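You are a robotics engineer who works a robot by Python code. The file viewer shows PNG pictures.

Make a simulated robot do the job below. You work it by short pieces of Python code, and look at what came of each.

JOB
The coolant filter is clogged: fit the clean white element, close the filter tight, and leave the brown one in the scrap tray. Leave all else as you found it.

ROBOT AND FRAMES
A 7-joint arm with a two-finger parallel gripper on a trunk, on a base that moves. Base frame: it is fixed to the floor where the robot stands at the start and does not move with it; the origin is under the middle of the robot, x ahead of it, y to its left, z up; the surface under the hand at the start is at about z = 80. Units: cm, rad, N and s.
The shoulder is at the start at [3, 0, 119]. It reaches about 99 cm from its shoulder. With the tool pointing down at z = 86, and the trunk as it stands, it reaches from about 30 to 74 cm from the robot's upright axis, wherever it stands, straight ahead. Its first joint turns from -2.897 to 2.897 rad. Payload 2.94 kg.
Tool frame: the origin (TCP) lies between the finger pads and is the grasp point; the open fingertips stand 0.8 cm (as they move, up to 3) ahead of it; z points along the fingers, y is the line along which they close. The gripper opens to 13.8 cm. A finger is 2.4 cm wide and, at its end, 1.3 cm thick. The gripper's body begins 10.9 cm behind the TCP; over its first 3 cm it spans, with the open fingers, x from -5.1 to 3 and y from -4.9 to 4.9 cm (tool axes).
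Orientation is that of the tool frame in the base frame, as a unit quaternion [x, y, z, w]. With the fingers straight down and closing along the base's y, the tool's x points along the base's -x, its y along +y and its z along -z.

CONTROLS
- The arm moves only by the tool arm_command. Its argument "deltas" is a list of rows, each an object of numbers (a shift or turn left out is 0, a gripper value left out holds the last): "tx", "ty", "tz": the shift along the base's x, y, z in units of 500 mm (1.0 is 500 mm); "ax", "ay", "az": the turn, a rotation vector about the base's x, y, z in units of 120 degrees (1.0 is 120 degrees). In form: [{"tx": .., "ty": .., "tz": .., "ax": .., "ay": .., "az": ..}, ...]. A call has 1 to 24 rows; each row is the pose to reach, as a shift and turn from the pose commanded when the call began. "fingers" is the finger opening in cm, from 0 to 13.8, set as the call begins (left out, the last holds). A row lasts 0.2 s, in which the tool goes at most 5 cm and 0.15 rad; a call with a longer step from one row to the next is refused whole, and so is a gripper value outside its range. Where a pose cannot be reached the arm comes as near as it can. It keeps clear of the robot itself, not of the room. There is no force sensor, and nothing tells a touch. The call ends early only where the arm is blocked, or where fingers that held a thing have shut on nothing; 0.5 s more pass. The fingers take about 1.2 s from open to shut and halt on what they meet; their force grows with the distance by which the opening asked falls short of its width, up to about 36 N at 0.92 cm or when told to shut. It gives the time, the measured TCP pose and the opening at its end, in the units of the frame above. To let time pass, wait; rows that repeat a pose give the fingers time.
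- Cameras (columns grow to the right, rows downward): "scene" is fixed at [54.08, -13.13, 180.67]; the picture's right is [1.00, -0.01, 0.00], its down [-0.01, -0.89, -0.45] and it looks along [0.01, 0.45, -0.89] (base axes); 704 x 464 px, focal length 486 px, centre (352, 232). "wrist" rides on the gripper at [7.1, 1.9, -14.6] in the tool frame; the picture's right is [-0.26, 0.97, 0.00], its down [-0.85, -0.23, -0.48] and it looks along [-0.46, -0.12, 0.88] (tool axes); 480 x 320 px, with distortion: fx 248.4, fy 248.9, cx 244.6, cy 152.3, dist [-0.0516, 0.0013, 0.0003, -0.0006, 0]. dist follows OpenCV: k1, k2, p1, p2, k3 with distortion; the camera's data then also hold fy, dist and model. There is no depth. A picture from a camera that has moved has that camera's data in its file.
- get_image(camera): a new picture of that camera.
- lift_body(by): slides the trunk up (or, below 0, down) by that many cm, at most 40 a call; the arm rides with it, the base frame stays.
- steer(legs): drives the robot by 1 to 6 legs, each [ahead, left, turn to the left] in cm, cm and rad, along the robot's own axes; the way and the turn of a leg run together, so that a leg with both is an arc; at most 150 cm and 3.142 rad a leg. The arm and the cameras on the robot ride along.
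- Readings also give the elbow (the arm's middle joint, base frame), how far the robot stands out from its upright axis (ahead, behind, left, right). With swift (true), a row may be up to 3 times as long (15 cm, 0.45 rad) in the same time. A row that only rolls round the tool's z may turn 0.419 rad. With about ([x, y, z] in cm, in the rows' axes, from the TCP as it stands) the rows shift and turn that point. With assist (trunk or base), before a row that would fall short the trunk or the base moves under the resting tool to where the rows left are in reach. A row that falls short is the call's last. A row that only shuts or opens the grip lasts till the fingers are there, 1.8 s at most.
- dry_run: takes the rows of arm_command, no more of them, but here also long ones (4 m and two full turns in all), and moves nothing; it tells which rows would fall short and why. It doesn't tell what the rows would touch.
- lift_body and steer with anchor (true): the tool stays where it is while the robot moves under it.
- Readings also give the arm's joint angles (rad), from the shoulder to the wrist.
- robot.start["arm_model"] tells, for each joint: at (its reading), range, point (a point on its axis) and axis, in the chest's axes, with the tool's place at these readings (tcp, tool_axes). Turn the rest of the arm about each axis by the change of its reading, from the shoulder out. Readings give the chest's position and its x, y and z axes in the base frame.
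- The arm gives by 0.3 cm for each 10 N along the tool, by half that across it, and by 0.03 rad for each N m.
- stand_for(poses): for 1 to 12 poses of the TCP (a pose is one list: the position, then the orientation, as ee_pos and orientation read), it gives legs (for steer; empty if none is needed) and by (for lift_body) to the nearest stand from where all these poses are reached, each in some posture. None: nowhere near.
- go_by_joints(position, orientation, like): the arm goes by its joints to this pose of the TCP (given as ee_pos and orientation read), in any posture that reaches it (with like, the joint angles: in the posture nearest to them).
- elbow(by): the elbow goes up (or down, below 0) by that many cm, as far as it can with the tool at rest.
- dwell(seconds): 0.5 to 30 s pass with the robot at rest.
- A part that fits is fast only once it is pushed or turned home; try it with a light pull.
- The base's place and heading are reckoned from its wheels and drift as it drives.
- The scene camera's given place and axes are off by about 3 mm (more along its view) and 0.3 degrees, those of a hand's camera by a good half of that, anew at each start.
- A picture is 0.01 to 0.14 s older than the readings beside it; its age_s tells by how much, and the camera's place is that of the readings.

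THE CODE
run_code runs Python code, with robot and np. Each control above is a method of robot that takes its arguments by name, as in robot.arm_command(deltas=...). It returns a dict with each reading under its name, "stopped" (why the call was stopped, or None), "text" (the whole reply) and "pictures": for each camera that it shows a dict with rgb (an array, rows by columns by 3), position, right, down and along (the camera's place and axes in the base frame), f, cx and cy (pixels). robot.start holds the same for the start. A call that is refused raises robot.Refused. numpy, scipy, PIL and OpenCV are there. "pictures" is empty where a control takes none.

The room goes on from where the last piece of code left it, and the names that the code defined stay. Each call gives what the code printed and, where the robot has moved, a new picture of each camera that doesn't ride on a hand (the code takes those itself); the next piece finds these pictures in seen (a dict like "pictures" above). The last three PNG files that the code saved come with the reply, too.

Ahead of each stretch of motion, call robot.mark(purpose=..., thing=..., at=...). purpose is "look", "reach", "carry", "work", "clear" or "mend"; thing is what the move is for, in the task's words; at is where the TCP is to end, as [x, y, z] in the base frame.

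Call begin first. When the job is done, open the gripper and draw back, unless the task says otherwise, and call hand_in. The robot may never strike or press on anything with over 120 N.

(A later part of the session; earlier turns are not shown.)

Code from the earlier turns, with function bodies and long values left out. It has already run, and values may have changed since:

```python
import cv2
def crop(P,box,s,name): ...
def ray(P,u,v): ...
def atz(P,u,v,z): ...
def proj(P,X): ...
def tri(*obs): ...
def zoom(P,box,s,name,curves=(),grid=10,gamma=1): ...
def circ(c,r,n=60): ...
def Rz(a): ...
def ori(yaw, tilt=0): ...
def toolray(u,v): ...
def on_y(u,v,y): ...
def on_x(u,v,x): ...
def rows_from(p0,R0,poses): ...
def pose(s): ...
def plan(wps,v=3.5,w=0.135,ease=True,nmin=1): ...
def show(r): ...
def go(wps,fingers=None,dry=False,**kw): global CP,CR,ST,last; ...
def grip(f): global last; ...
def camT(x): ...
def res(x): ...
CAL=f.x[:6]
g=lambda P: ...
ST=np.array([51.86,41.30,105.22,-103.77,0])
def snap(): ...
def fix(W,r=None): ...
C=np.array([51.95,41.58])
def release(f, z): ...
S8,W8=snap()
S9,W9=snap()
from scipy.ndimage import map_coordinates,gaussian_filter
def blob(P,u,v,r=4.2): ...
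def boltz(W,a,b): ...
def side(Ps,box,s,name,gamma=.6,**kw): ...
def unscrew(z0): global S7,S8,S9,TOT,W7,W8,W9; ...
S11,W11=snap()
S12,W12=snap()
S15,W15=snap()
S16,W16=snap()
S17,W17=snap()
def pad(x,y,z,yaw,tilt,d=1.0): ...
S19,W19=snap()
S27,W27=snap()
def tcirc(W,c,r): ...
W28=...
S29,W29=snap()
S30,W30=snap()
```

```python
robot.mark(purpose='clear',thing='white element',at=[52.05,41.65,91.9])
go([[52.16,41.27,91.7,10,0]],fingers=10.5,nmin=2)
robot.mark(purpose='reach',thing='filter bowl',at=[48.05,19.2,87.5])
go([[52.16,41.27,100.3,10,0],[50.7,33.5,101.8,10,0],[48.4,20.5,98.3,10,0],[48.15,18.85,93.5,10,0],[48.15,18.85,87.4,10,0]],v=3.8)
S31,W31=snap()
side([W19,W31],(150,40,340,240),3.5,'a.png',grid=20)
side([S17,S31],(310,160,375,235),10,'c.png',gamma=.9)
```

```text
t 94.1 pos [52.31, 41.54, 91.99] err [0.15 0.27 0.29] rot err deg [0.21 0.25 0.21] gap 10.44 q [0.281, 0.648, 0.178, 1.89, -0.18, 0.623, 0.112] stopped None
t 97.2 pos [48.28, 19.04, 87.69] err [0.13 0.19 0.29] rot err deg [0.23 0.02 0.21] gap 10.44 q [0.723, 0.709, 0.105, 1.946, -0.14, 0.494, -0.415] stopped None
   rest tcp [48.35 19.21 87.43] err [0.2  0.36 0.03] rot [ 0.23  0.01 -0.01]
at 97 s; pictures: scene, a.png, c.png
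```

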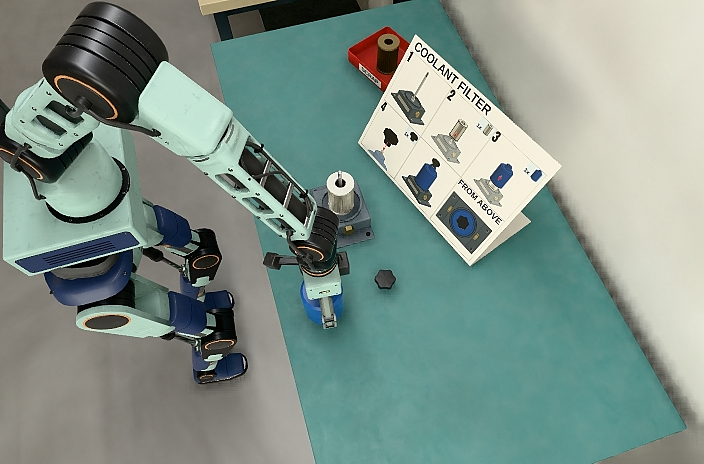

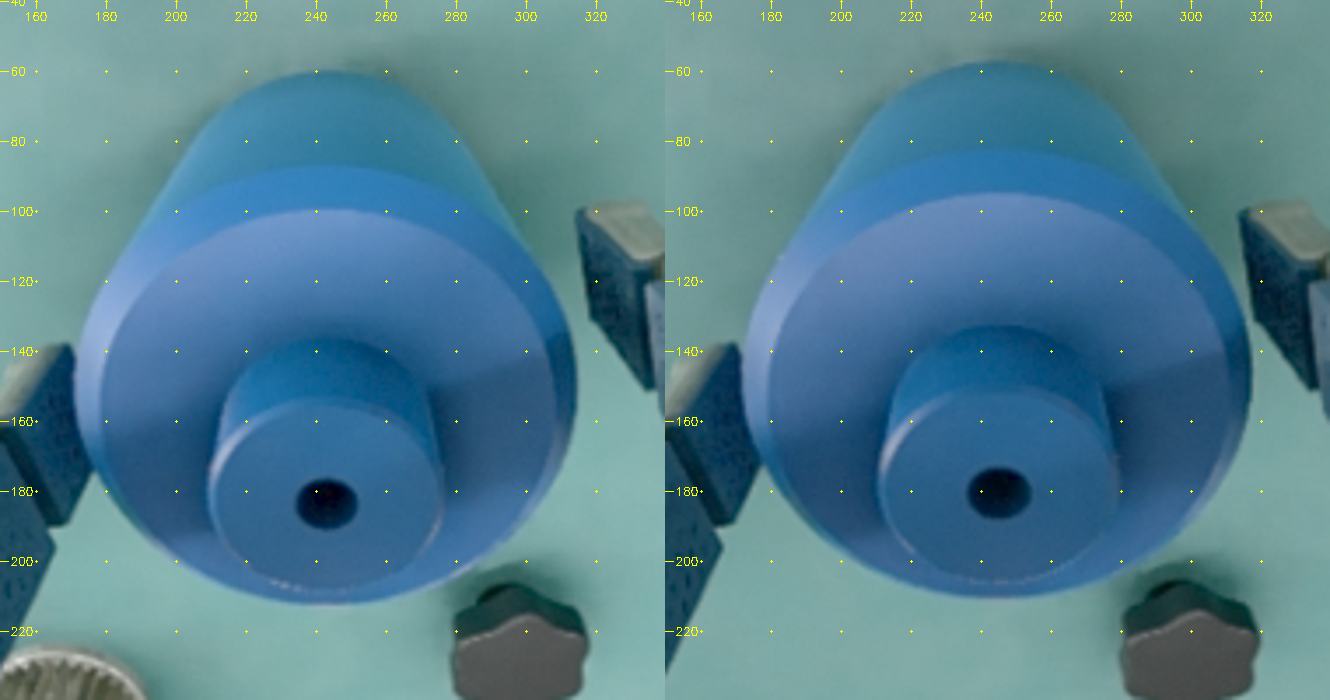

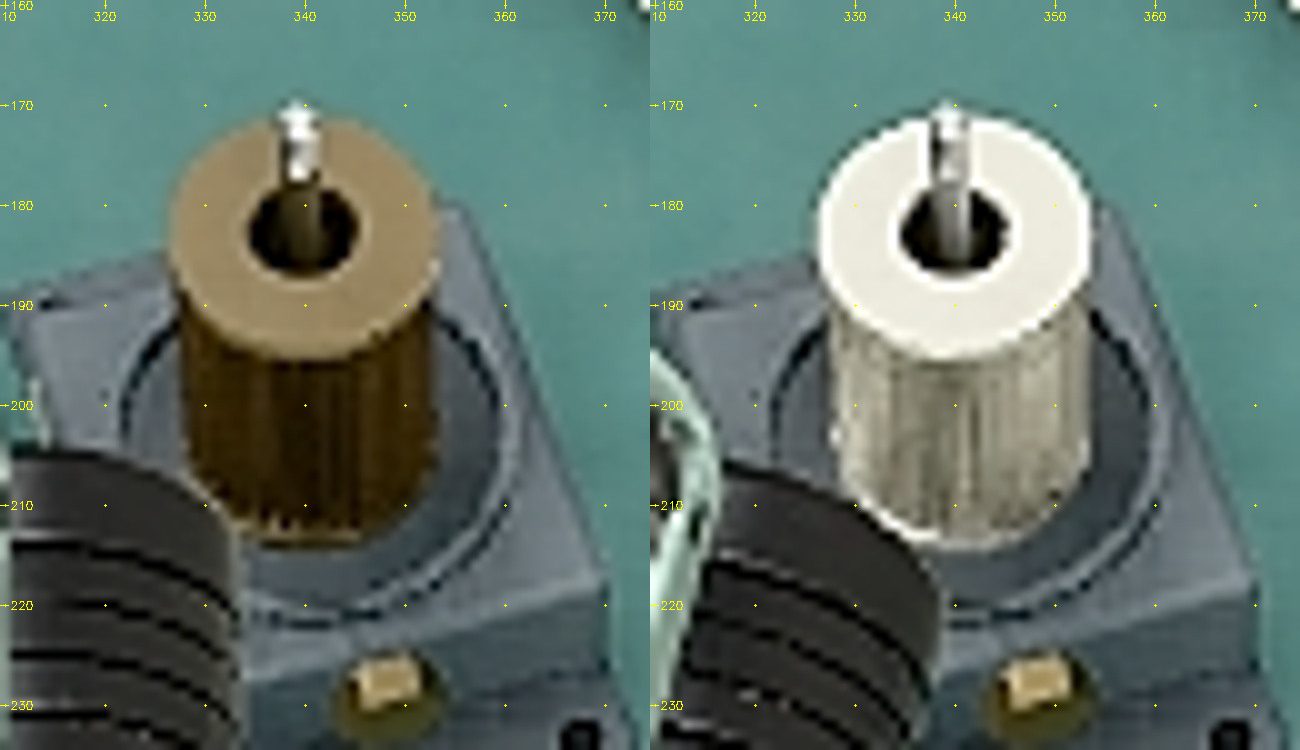

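```python
go([[47.87,18.9,87.4,10,0]])
grip(0)
S32,W32=snap()
assert 8<last['finger_gap']<8.6
robot.mark(purpose='carry',thing='filter bowl',at=[52.0,41.7,91.9])
go([[47.9,19.2,96,10,0],[48.8,25,105.5,10,0],[51.3,37.5,108.3,10,0],[52.08,41.35,105.8,10,0],[52.08,41.33,102.3,10,0]],v=3.8)
S33,W33=snap()
side([W16,W32,W33],(140,10,350,240),2.5,'a.png',grid=20)
side([S16,S33],(300,110,385,255),7,'c.png',gamma=.8)
```

```text
t 97.8 pos [47.82, 19.02, 87.52] err [-0.05  0.12  0.12] rot err deg [0.23 0.02 0.21] gap 10.44 q [0.723, 0.705, 0.105, 1.96, -0.141, 0.485, -0.415] stopped None
t 98.9 pos [47.79, 19.05, 87.54] err [-0.08  0.15  0.14] rot err deg [0.23 0.02 0.21] gap 8.32 q [0.723, 0.703, 0.105, 1.96, -0.141, 0.485, -0.415] stopped None
   rest tcp [48.09 19.23 87.64] err [0.22 0.33 0.24] rot [ 0.2  -0.07  0.12]
t 102.0 pos [52.23, 41.46, 102.61] err [0.15 0.13 0.31] rot err deg [0.23 0.02 0.1 ] gap 8.32 q [0.351, 0.452, 0.265, 1.845, -0.148, 0.862, 0.089] stopped None
   rest tcp [ 52.27  41.65 102.48] err [0.19 0.32 0.18] rot [0.14 0.06 0.19]
at 102 s; pictures: scene, a.png, c.png
```

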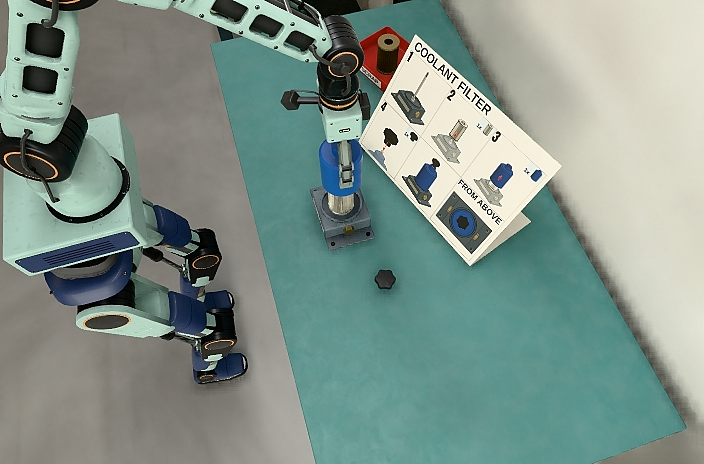

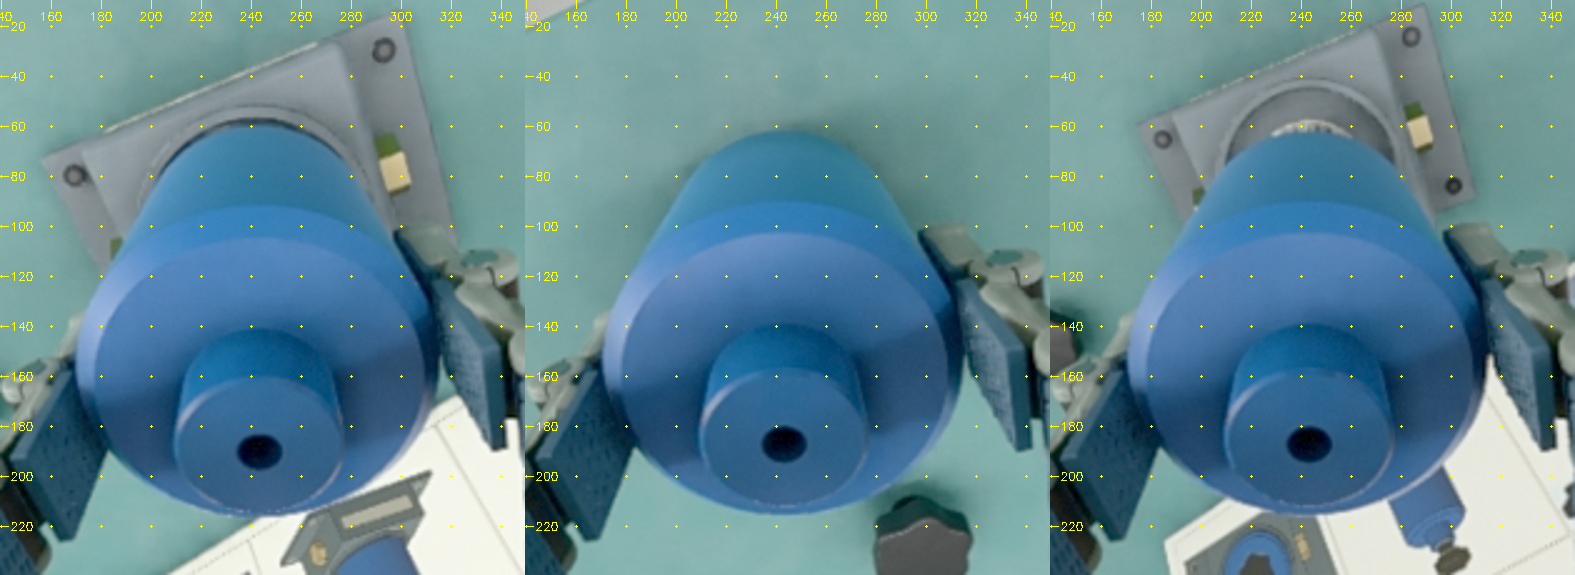

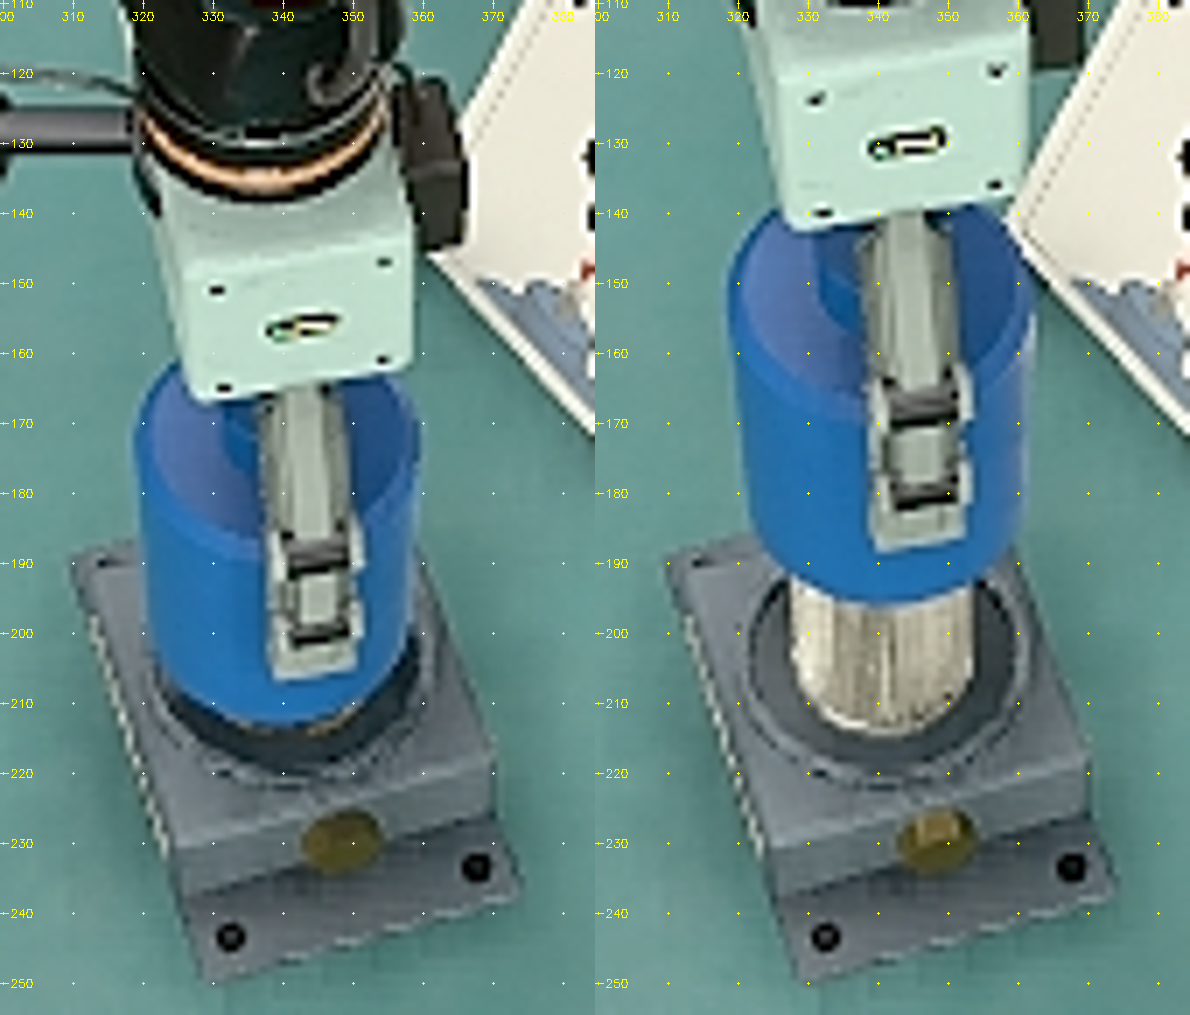

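```python
go([[51.92,41.36,99.5,10,0],[51.92,41.36,96.0,10,0]],v=2.2)
S34,W34=snap()
B0=np.array([atz(W28,*blob(W28,*p,r=3.6),81.3) for p in [(190,63.5),(281,26),(297,81)]])
c0=(B0[0]+B0[2])/2;BO=np.vstack([B0-c0,-(B0[1]-c0)]);print(c0,BO)
def basepos(W,idx):
    out=[]
    for i in idx:
        X=np.array([52.03,41.66,81.3])+BO[i];u,v=proj(W,X)[0];rad=3.6*40/np.linalg.norm(X-W['position'])
        out.append(atz(W,*blob(W,u,v,rad),81.3)-BO[i])
    out=np.array(out);d=out.mean(0)-W['tcp']
    print('axis-tcp',d[:2],'spread',out.std(0)[:2],'tcp',W['tcp']);return d[:2]
for W in (W15,W16,W29,W30,W33,W34): basepos(W,[0,1])
side([W16,W34],(140,10,350,240),3.5,'a.png',grid=20)
side([S16,S34],(300,130,385,255),7,'c.png',gamma=.8)
```

```text
t 103.2 pos [51.95, 41.5, 96.1] err [0.03 0.14 0.1 ] rot err deg [0.23 0.02 0.1 ] gap 8.32 q [0.346, 0.562, 0.257, 1.894, -0.206, 0.71, 0.134] stopped None
   rest tcp [52.14 41.56 96.04] err [0.22 0.2  0.04] rot [ 0.2   0.07 -0.01]
[51.93 41.7  81.3 ] [[-1.98 -7.9   0.  ]
 [-5.87  5.67  0.  ]
 [ 1.98  7.9   0.  ]
 [ 5.87 -5.67 -0.  ]]
axis-tcp [-0.18 -0.05] spread [0.02 0.01] tcp [52.04 41.85 91.92]
axis-tcp [-0.07 -0.05] spread [0.02 0.  ] tcp [52.   41.8  94.91]
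axis-tcp [-0.1  -0.13] spread [0.03 0.01] tcp [51.87 41.88 94.17]
axis-tcp [-0.31  0.02] spread [0.04 0.03] tcp [52.1  41.69 91.83]
axis-tcp [-0.46  0.12] spread [0.01 0.  ] tcp [ 52.27  41.65 102.48]
axis-tcp [-0.19  0.24] spread [0.03 0.04] tcp [52.14 41.56 96.04]
at 103 s; pictures: scene, a.png, c.png
```

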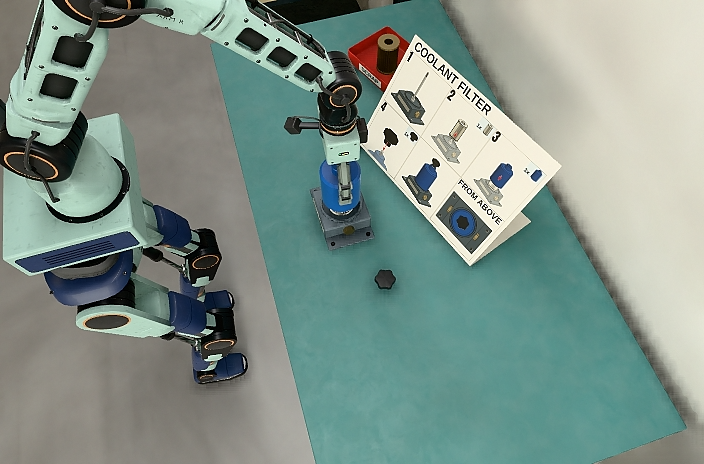

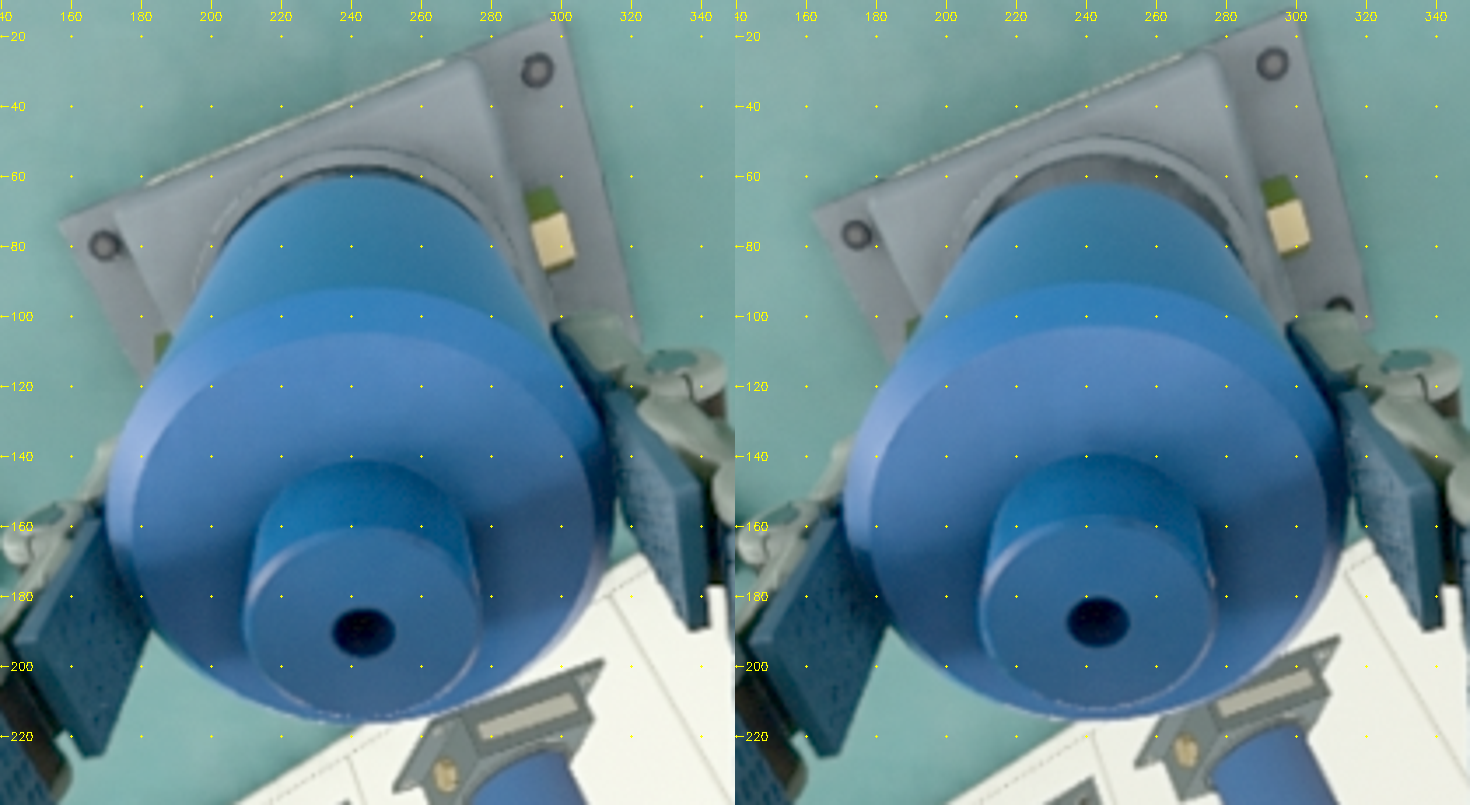

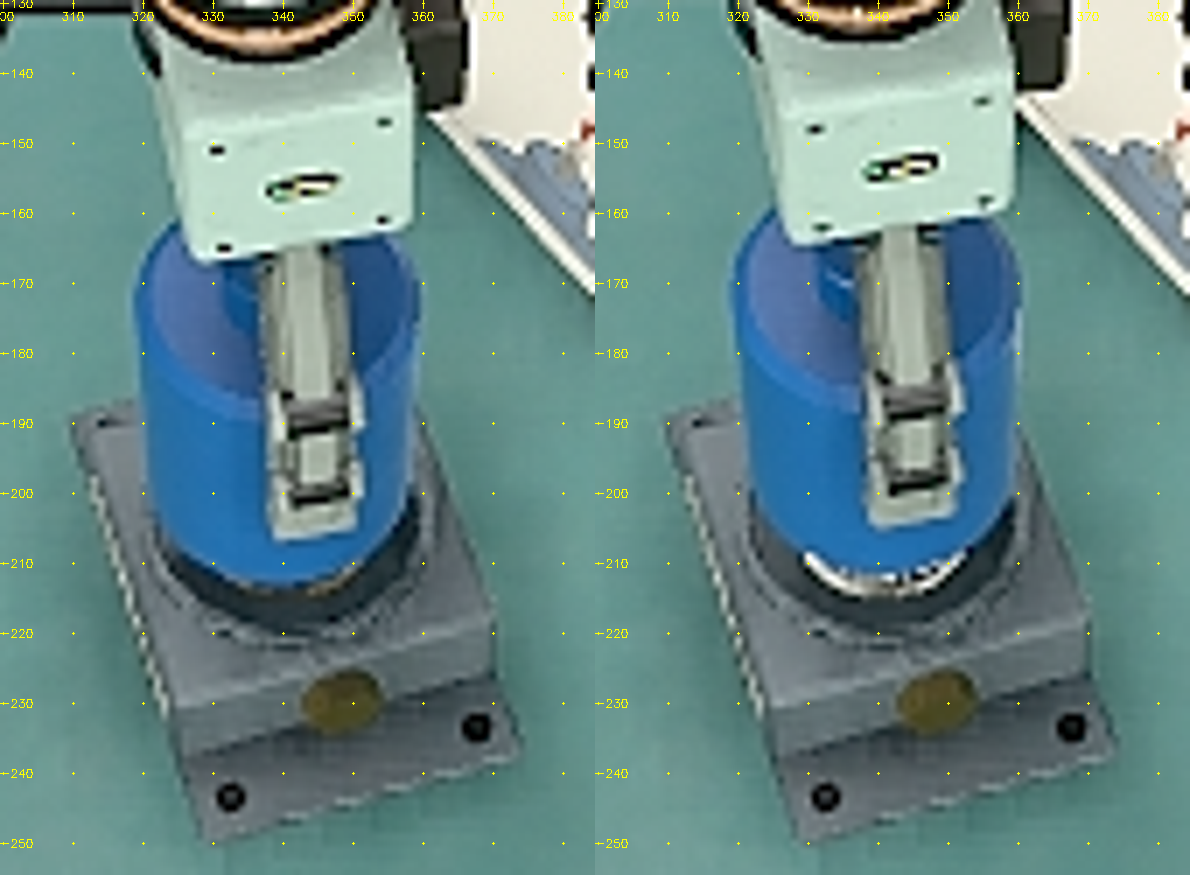

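```python
r=go([[51.87,41.6,95.6,10,0],[51.87,41.6,93.6,10,0]],v=1.0)
S35,W35=snap();basepos(W35,[0,1])
hole=lambda W:blob(W,243.3,187.5,9)
print(hole(W34),hole(W35))
ims=[W35]
if r['ee_pos'][2]-ST[2]<.4 and abs(hole(W34)[1]-hole(W35)[1])<4:
    r=go([[51.87,41.6,91.4,10,0]],v=1.0)
    S36,W36=snap();basepos(W36,[0,1]);ims.append(W36)
    side([S15,S36],(300,130,385,255),7,'c.png',gamma=.8)
side([W15]+ims,(140,10,350,240),2.5,'a.png',grid=20)
```

```text
t 104.2 pos [51.89, 41.75, 93.75] err [0.02 0.15 0.15] rot err deg [0.23 0.02 0.21] gap 8.32 q [0.326, 0.609, 0.241, 1.902, -0.22, 0.654, 0.152] stopped None
   rest tcp [52.01 41.84 93.79] err [0.14 0.24 0.19] rot [ 0.15 -0.08  0.12]
axis-tcp [-0.04 -0.06] spread [0. 0.] tcp [52.01 41.84 93.79]
(np.float64(243.20516775564874), np.float64(187.3727084078698)) (np.float64(243.36071753551013), np.float64(188.27885452683097))
t 105.2 pos [51.9, 41.68, 92.04] err [0.03 0.08 0.64] rot err deg [ 0.01 -0.11 -0.02] gap 8.32 q [0.312, 0.646, 0.225, 1.901, -0.234, 0.62, 0.166] stopped None
   rest tcp [52.06 41.85 92.08] err [0.19 0.25 0.68] rot [ 0.14 -0.09 -0.01]
axis-tcp [-0.1  -0.02] spread [0.02 0.  ] tcp [52.06 41.85 92.08]
at 105 s; pictures: scene, c.png, a.png
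```

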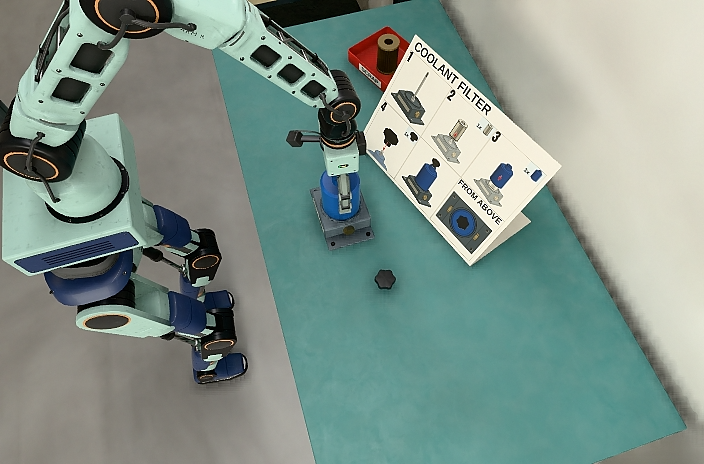

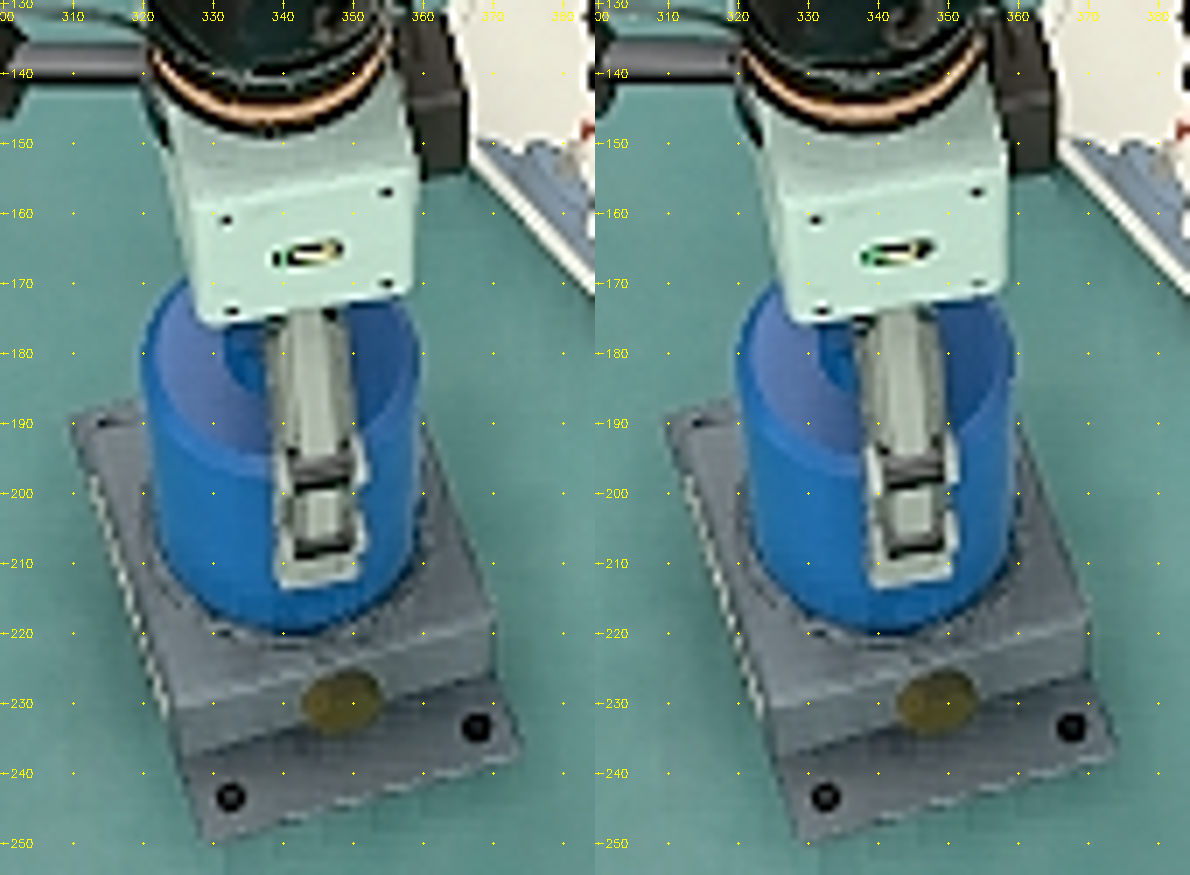

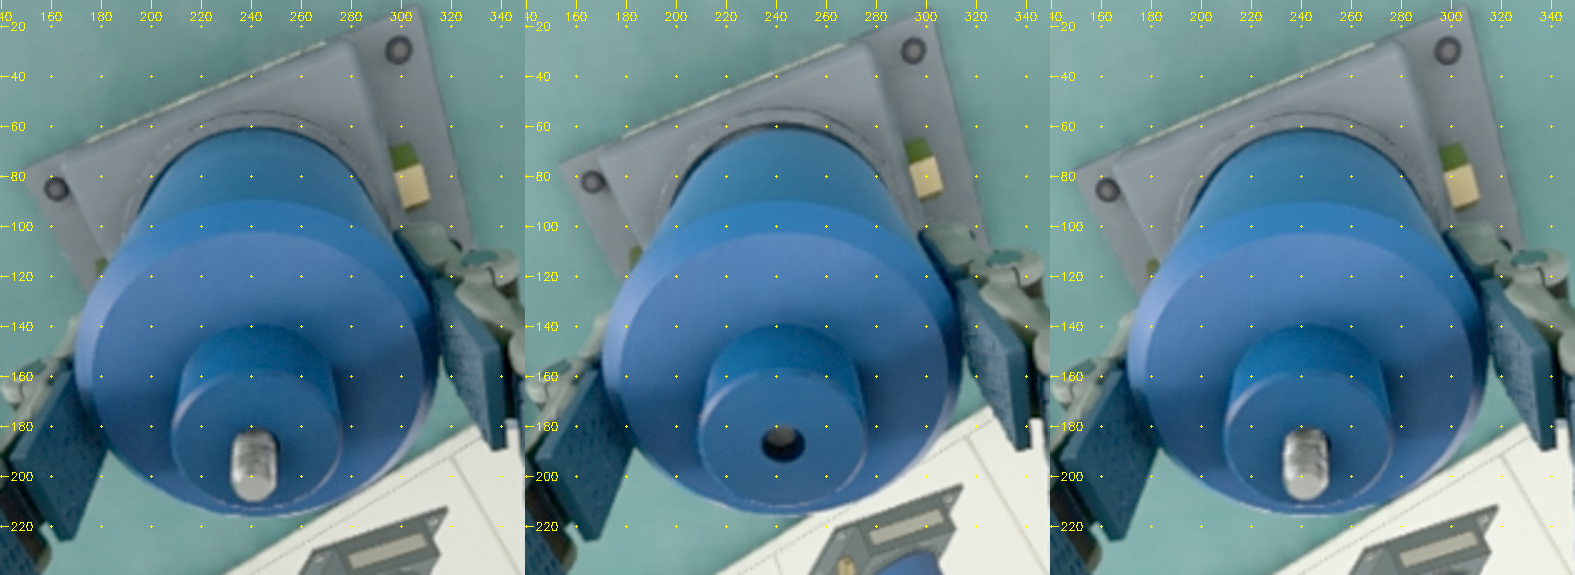

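```python
robot.mark(purpose='clear',thing='filter bowl',at=[51.95,41.75,92.0])
go([[51.87,41.6,91.9,10,0]],fingers=10.5,nmin=2)
robot.mark(purpose='reach',thing='filter knob',at=[61.1,23.95,83.45])
go([[51.87,41.6,100.3,14,0],[54.5,35.5,101.7,38,0],[60.2,25.3,96,80,0],[61.05,23.8,88,100,0]],v=3.8,w=.145)
S37,W37=snap()
def knobc(W,z):
    # centre of the knob's top face from its far outline and sides
    G=gaussian_filter(np.asarray(W['rgb']).astype(float),(.6,.6,0));return G
zoom(W37,(190,70,300,180),8,'a.png',gamma=.6,curves=[circ([61.1,23.95,82.75],2.15)])
side([S11,S37],(310,150,375,235),9,'c.png',gamma=.9)
```

```text
t 105.9 pos [51.89, 41.82, 91.95] err [0.02 0.22 0.05] rot err deg [ 0.01 -0.11 -0.02] gap 10.47 q [0.309, 0.644, 0.223, 1.904, -0.232, 0.616, 0.168] stopped None
t 109.2 pos [60.83, 24.21, 88.06] err [-0.22  0.41  0.06] rot err deg [-0.01  0.16  0.39] gap 10.47 q [0.794, 0.962, 0.49, 1.504, -0.557, 0.822, -1.567] stopped None
   rest tcp [60.89 24.15 87.95] err [-0.16  0.35 -0.05] rot [-0.02  0.26  0.42]
at 109 s; pictures: scene, a.png, c.png
```

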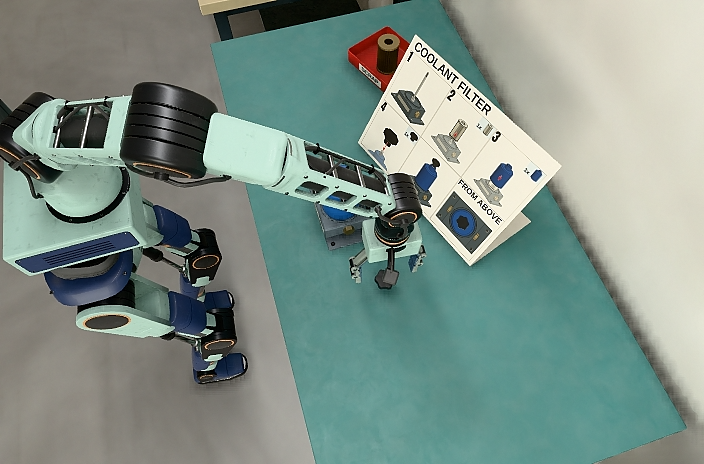

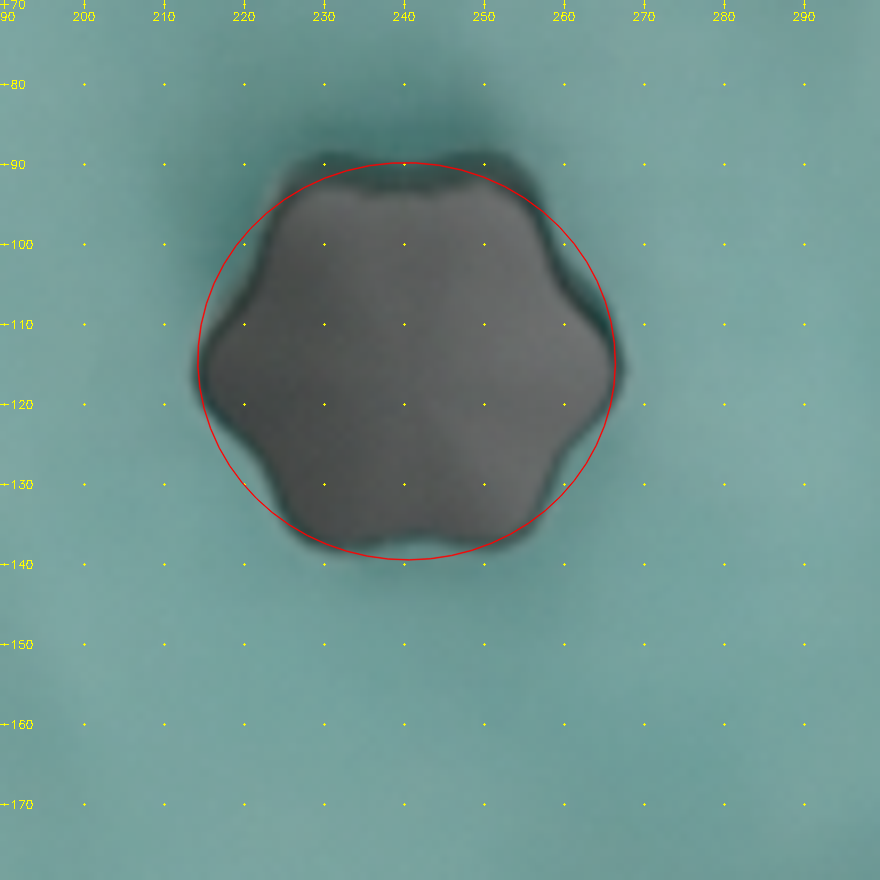

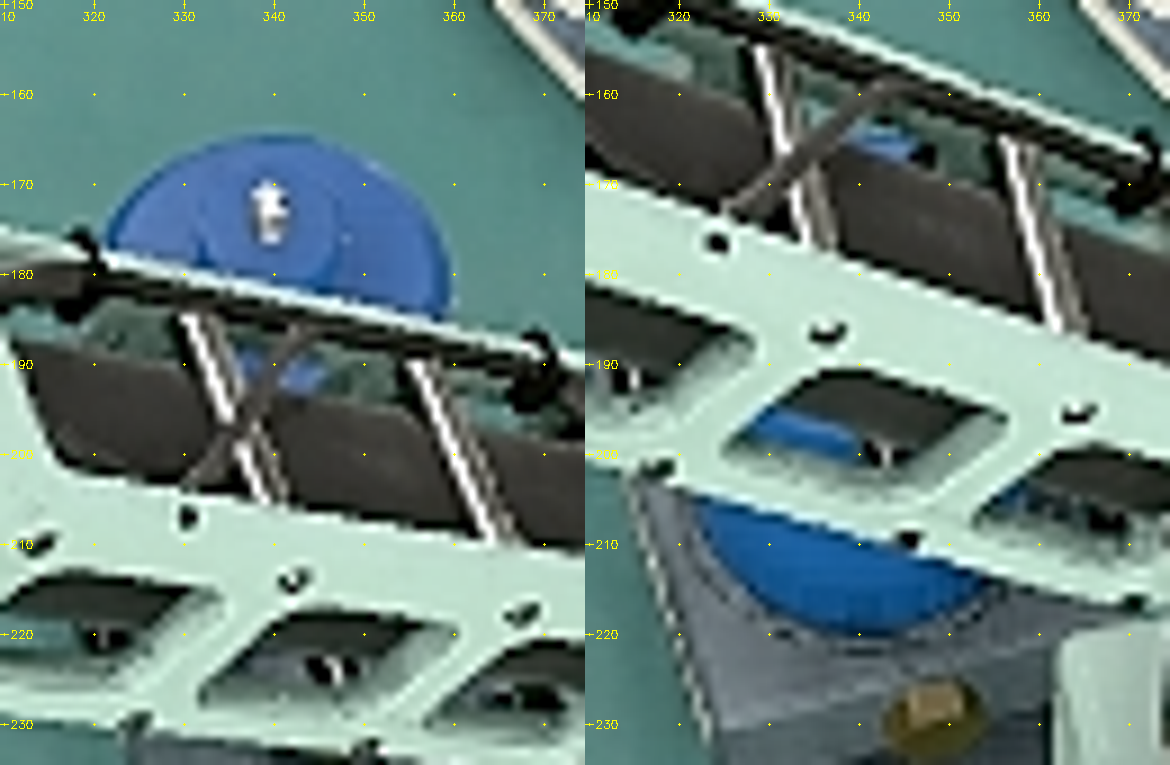

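```python
go([[61.2,23.65,83.4,100,0]],fingers=6.5,v=2.2)
S38,W38=snap()
def kshift(A,B):
    a=g(A)[104:174,216:270];b=g(B)[94:184,206:280]
    a=cv2.resize(np.clip(a,60,90),None,fx=8,fy=8,interpolation=cv2.INTER_CUBIC);b=cv2.resize(np.clip(b,60,90),None,fx=8,fy=8,interpolation=cv2.INTER_CUBIC)
    m=cv2.matchTemplate(b,a,cv2.TM_CCOEFF_NORMED);_,s,_,l=cv2.minMaxLoc(m);return np.array(l)/8-10,s
print(kshift(W11,W38),kshift(W11,W12))
side([W11,W38],(180,80,310,200),5,'a.png')
```

```text
t 110.4 pos [61.03, 24.08, 83.59] err [-0.17  0.43  0.19] rot err deg [-0.03  0.32  0.39] gap 6.48 q [0.77, 1.049, 0.452, 1.473, -0.585, 0.761, -1.555] stopped None
   rest tcp [61.   24.01 83.53] err [-0.2   0.36  0.13] rot [-0.08  0.33  0.3 ]
(array([-0.62, -0.75]), 0.8510431051254272) (array([-0.88, -1.88]), 0.8747048377990723)
at 110 s; pictures: scene, a.png
```

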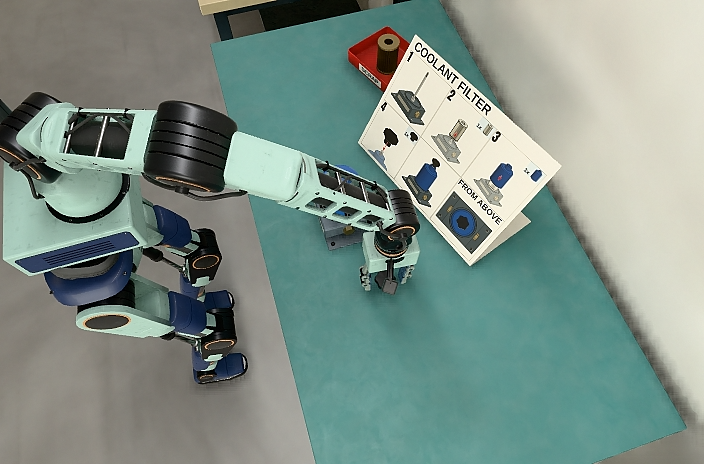

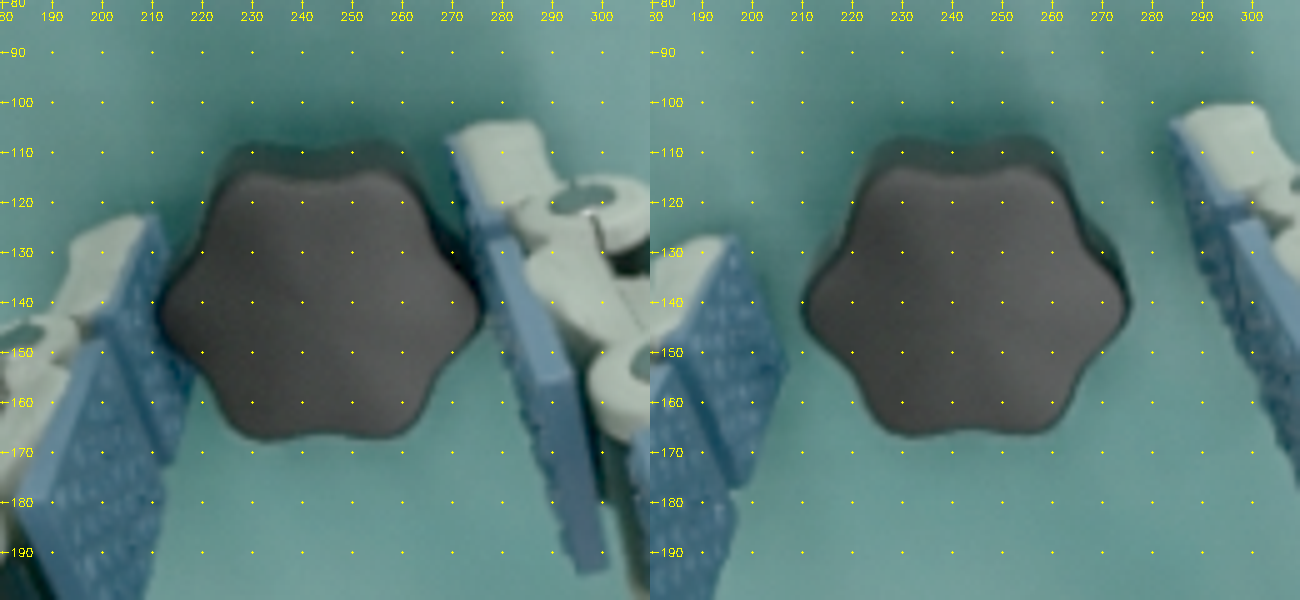

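```python
grip(0)
S39,W39=snap();print(kshift(W11,W39))
assert 4.3<last['finger_gap']<4.8
robot.mark(purpose='carry',thing='filter knob',at=[52.0,41.6,100.6])
go([[61.1,23.9,90,112,0],[58.5,29.5,100.5,150,0],[53.2,39,103.7,190,0],[52.0,41.35,101.7,205,0]],v=3.8,w=.145)
S40,W40=snap();print(kshift(W11,W40))
for W in (W8,W9,W40): basepos(W,[0,2,3])
side([W8,W9,W40],(170,20,320,190),3.4,'a.png',grid=20)
side([S8,S9,S40],(310,135,375,225),7.5,'c.png',gamma=.7)
```

```text
t 111.5 pos [61.03, 24.07, 83.57] err [-0.17  0.42  0.17] rot err deg [-0.01  0.16  0.39] gap 4.46 q [0.77, 1.049, 0.452, 1.473, -0.585, 0.761, -1.553] stopped None
   rest tcp [61.01 24.   83.5 ] err [-0.19  0.35  0.1 ] rot [-0.1   0.32  0.3 ]
(array([-0.25, -0.5 ]), 0.9864140748977661)
t 115.0 pos [51.9, 41.78, 102.06] err [-0.1   0.43  0.36] rot err deg [-0.02  0.11  0.18] gap 4.46 q [0.92, 0.702, 1.061, 1.862, -0.721, 1.025, -2.852] stopped None
   rest tcp [ 52.02  41.57 102.07] err [0.02 0.22 0.37] rot [-0.04 -0.08  0.23]
(array([-0.88, -1.12]), 0.894898533821106)
axis-tcp [ 0.1  -0.03] spread [0.01 0.01] tcp [ 52.05  41.51 100.36]
axis-tcp [ 0.06 -0.3 ] spread [0.02 0.04] tcp [ 52.06  41.69 101.27]
axis-tcp [ 0.24 -0.13] spread [0.01 0.02] tcp [ 52.02  41.57 102.07]
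at 115 s; pictures: scene, a.png, c.png
```

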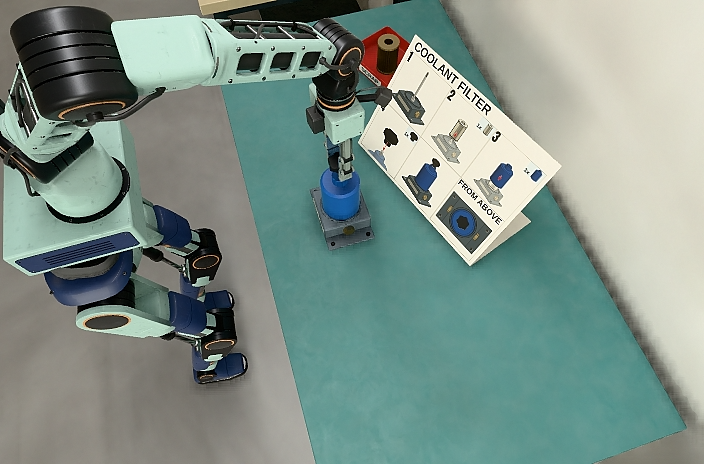

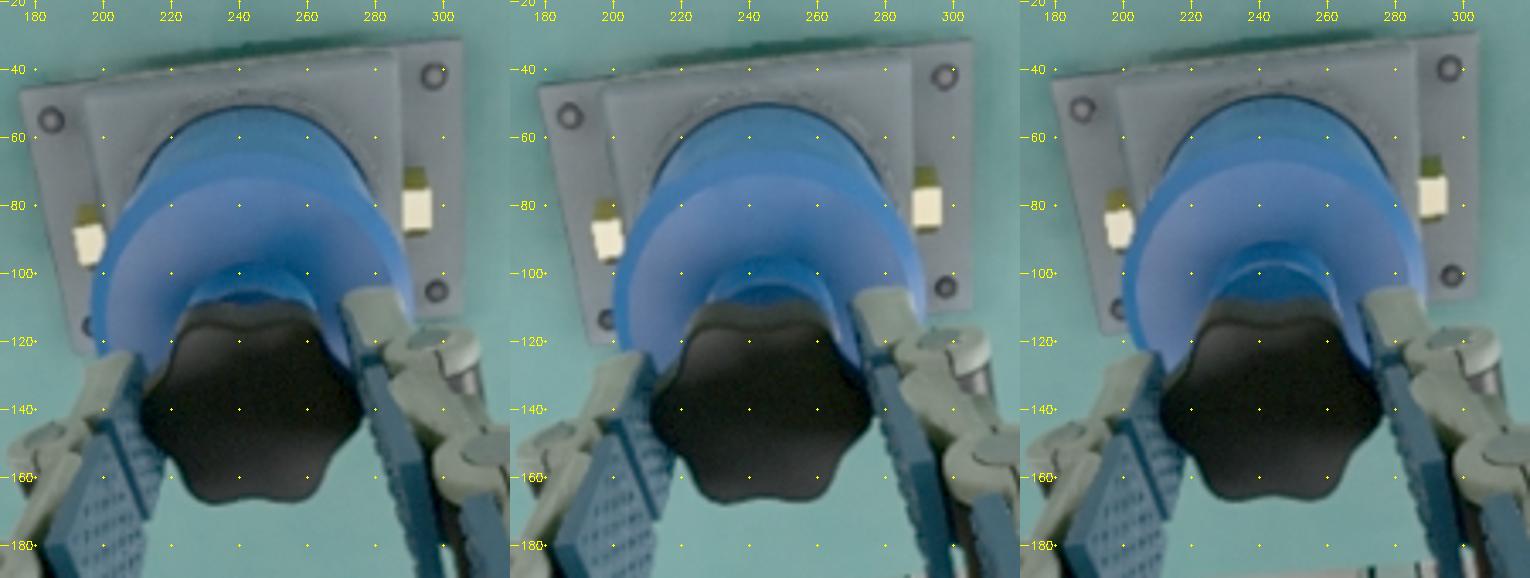

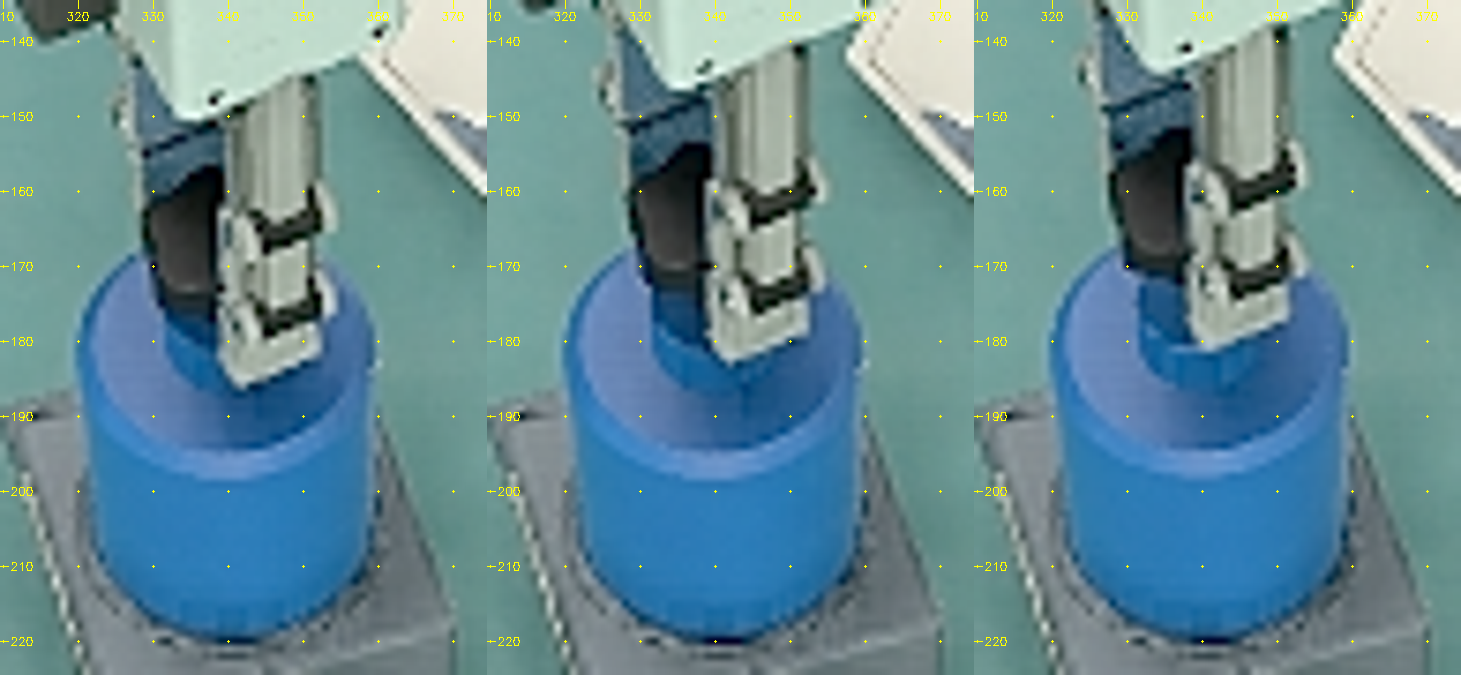

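```python
go([[52.11,41.28,101.1,205,0],[52.11,41.28,99.95,205,0]],v=.8)
S41,W41=snap();print(kshift(W40,W41));basepos(W41,[0,2,3])
side([W8,W41],(170,20,320,190),4.5,'a.png',grid=20)
side([S8,S41],(310,135,375,225),9,'c.png',gamma=.7)
```

```text
t 116.0 pos [51.92, 41.64, 100.44] err [-0.19  0.36  0.49] rot err deg [0.06 0.25 0.07] gap 4.46 q [0.906, 0.742, 1.045, 1.864, -0.761, 1.009, -2.824] stopped None
   rest tcp [ 52.1   41.53 100.58] err [-0.01  0.25  0.63] rot [-0.09  0.22 -0.03]
(array([0., 0.]), 0.9967028498649597)
axis-tcp [ 0.08 -0.03] spread [0.02 0.02] tcp [ 52.1   41.53 100.58]
at 116 s; pictures: scene, a.png, c.png
```

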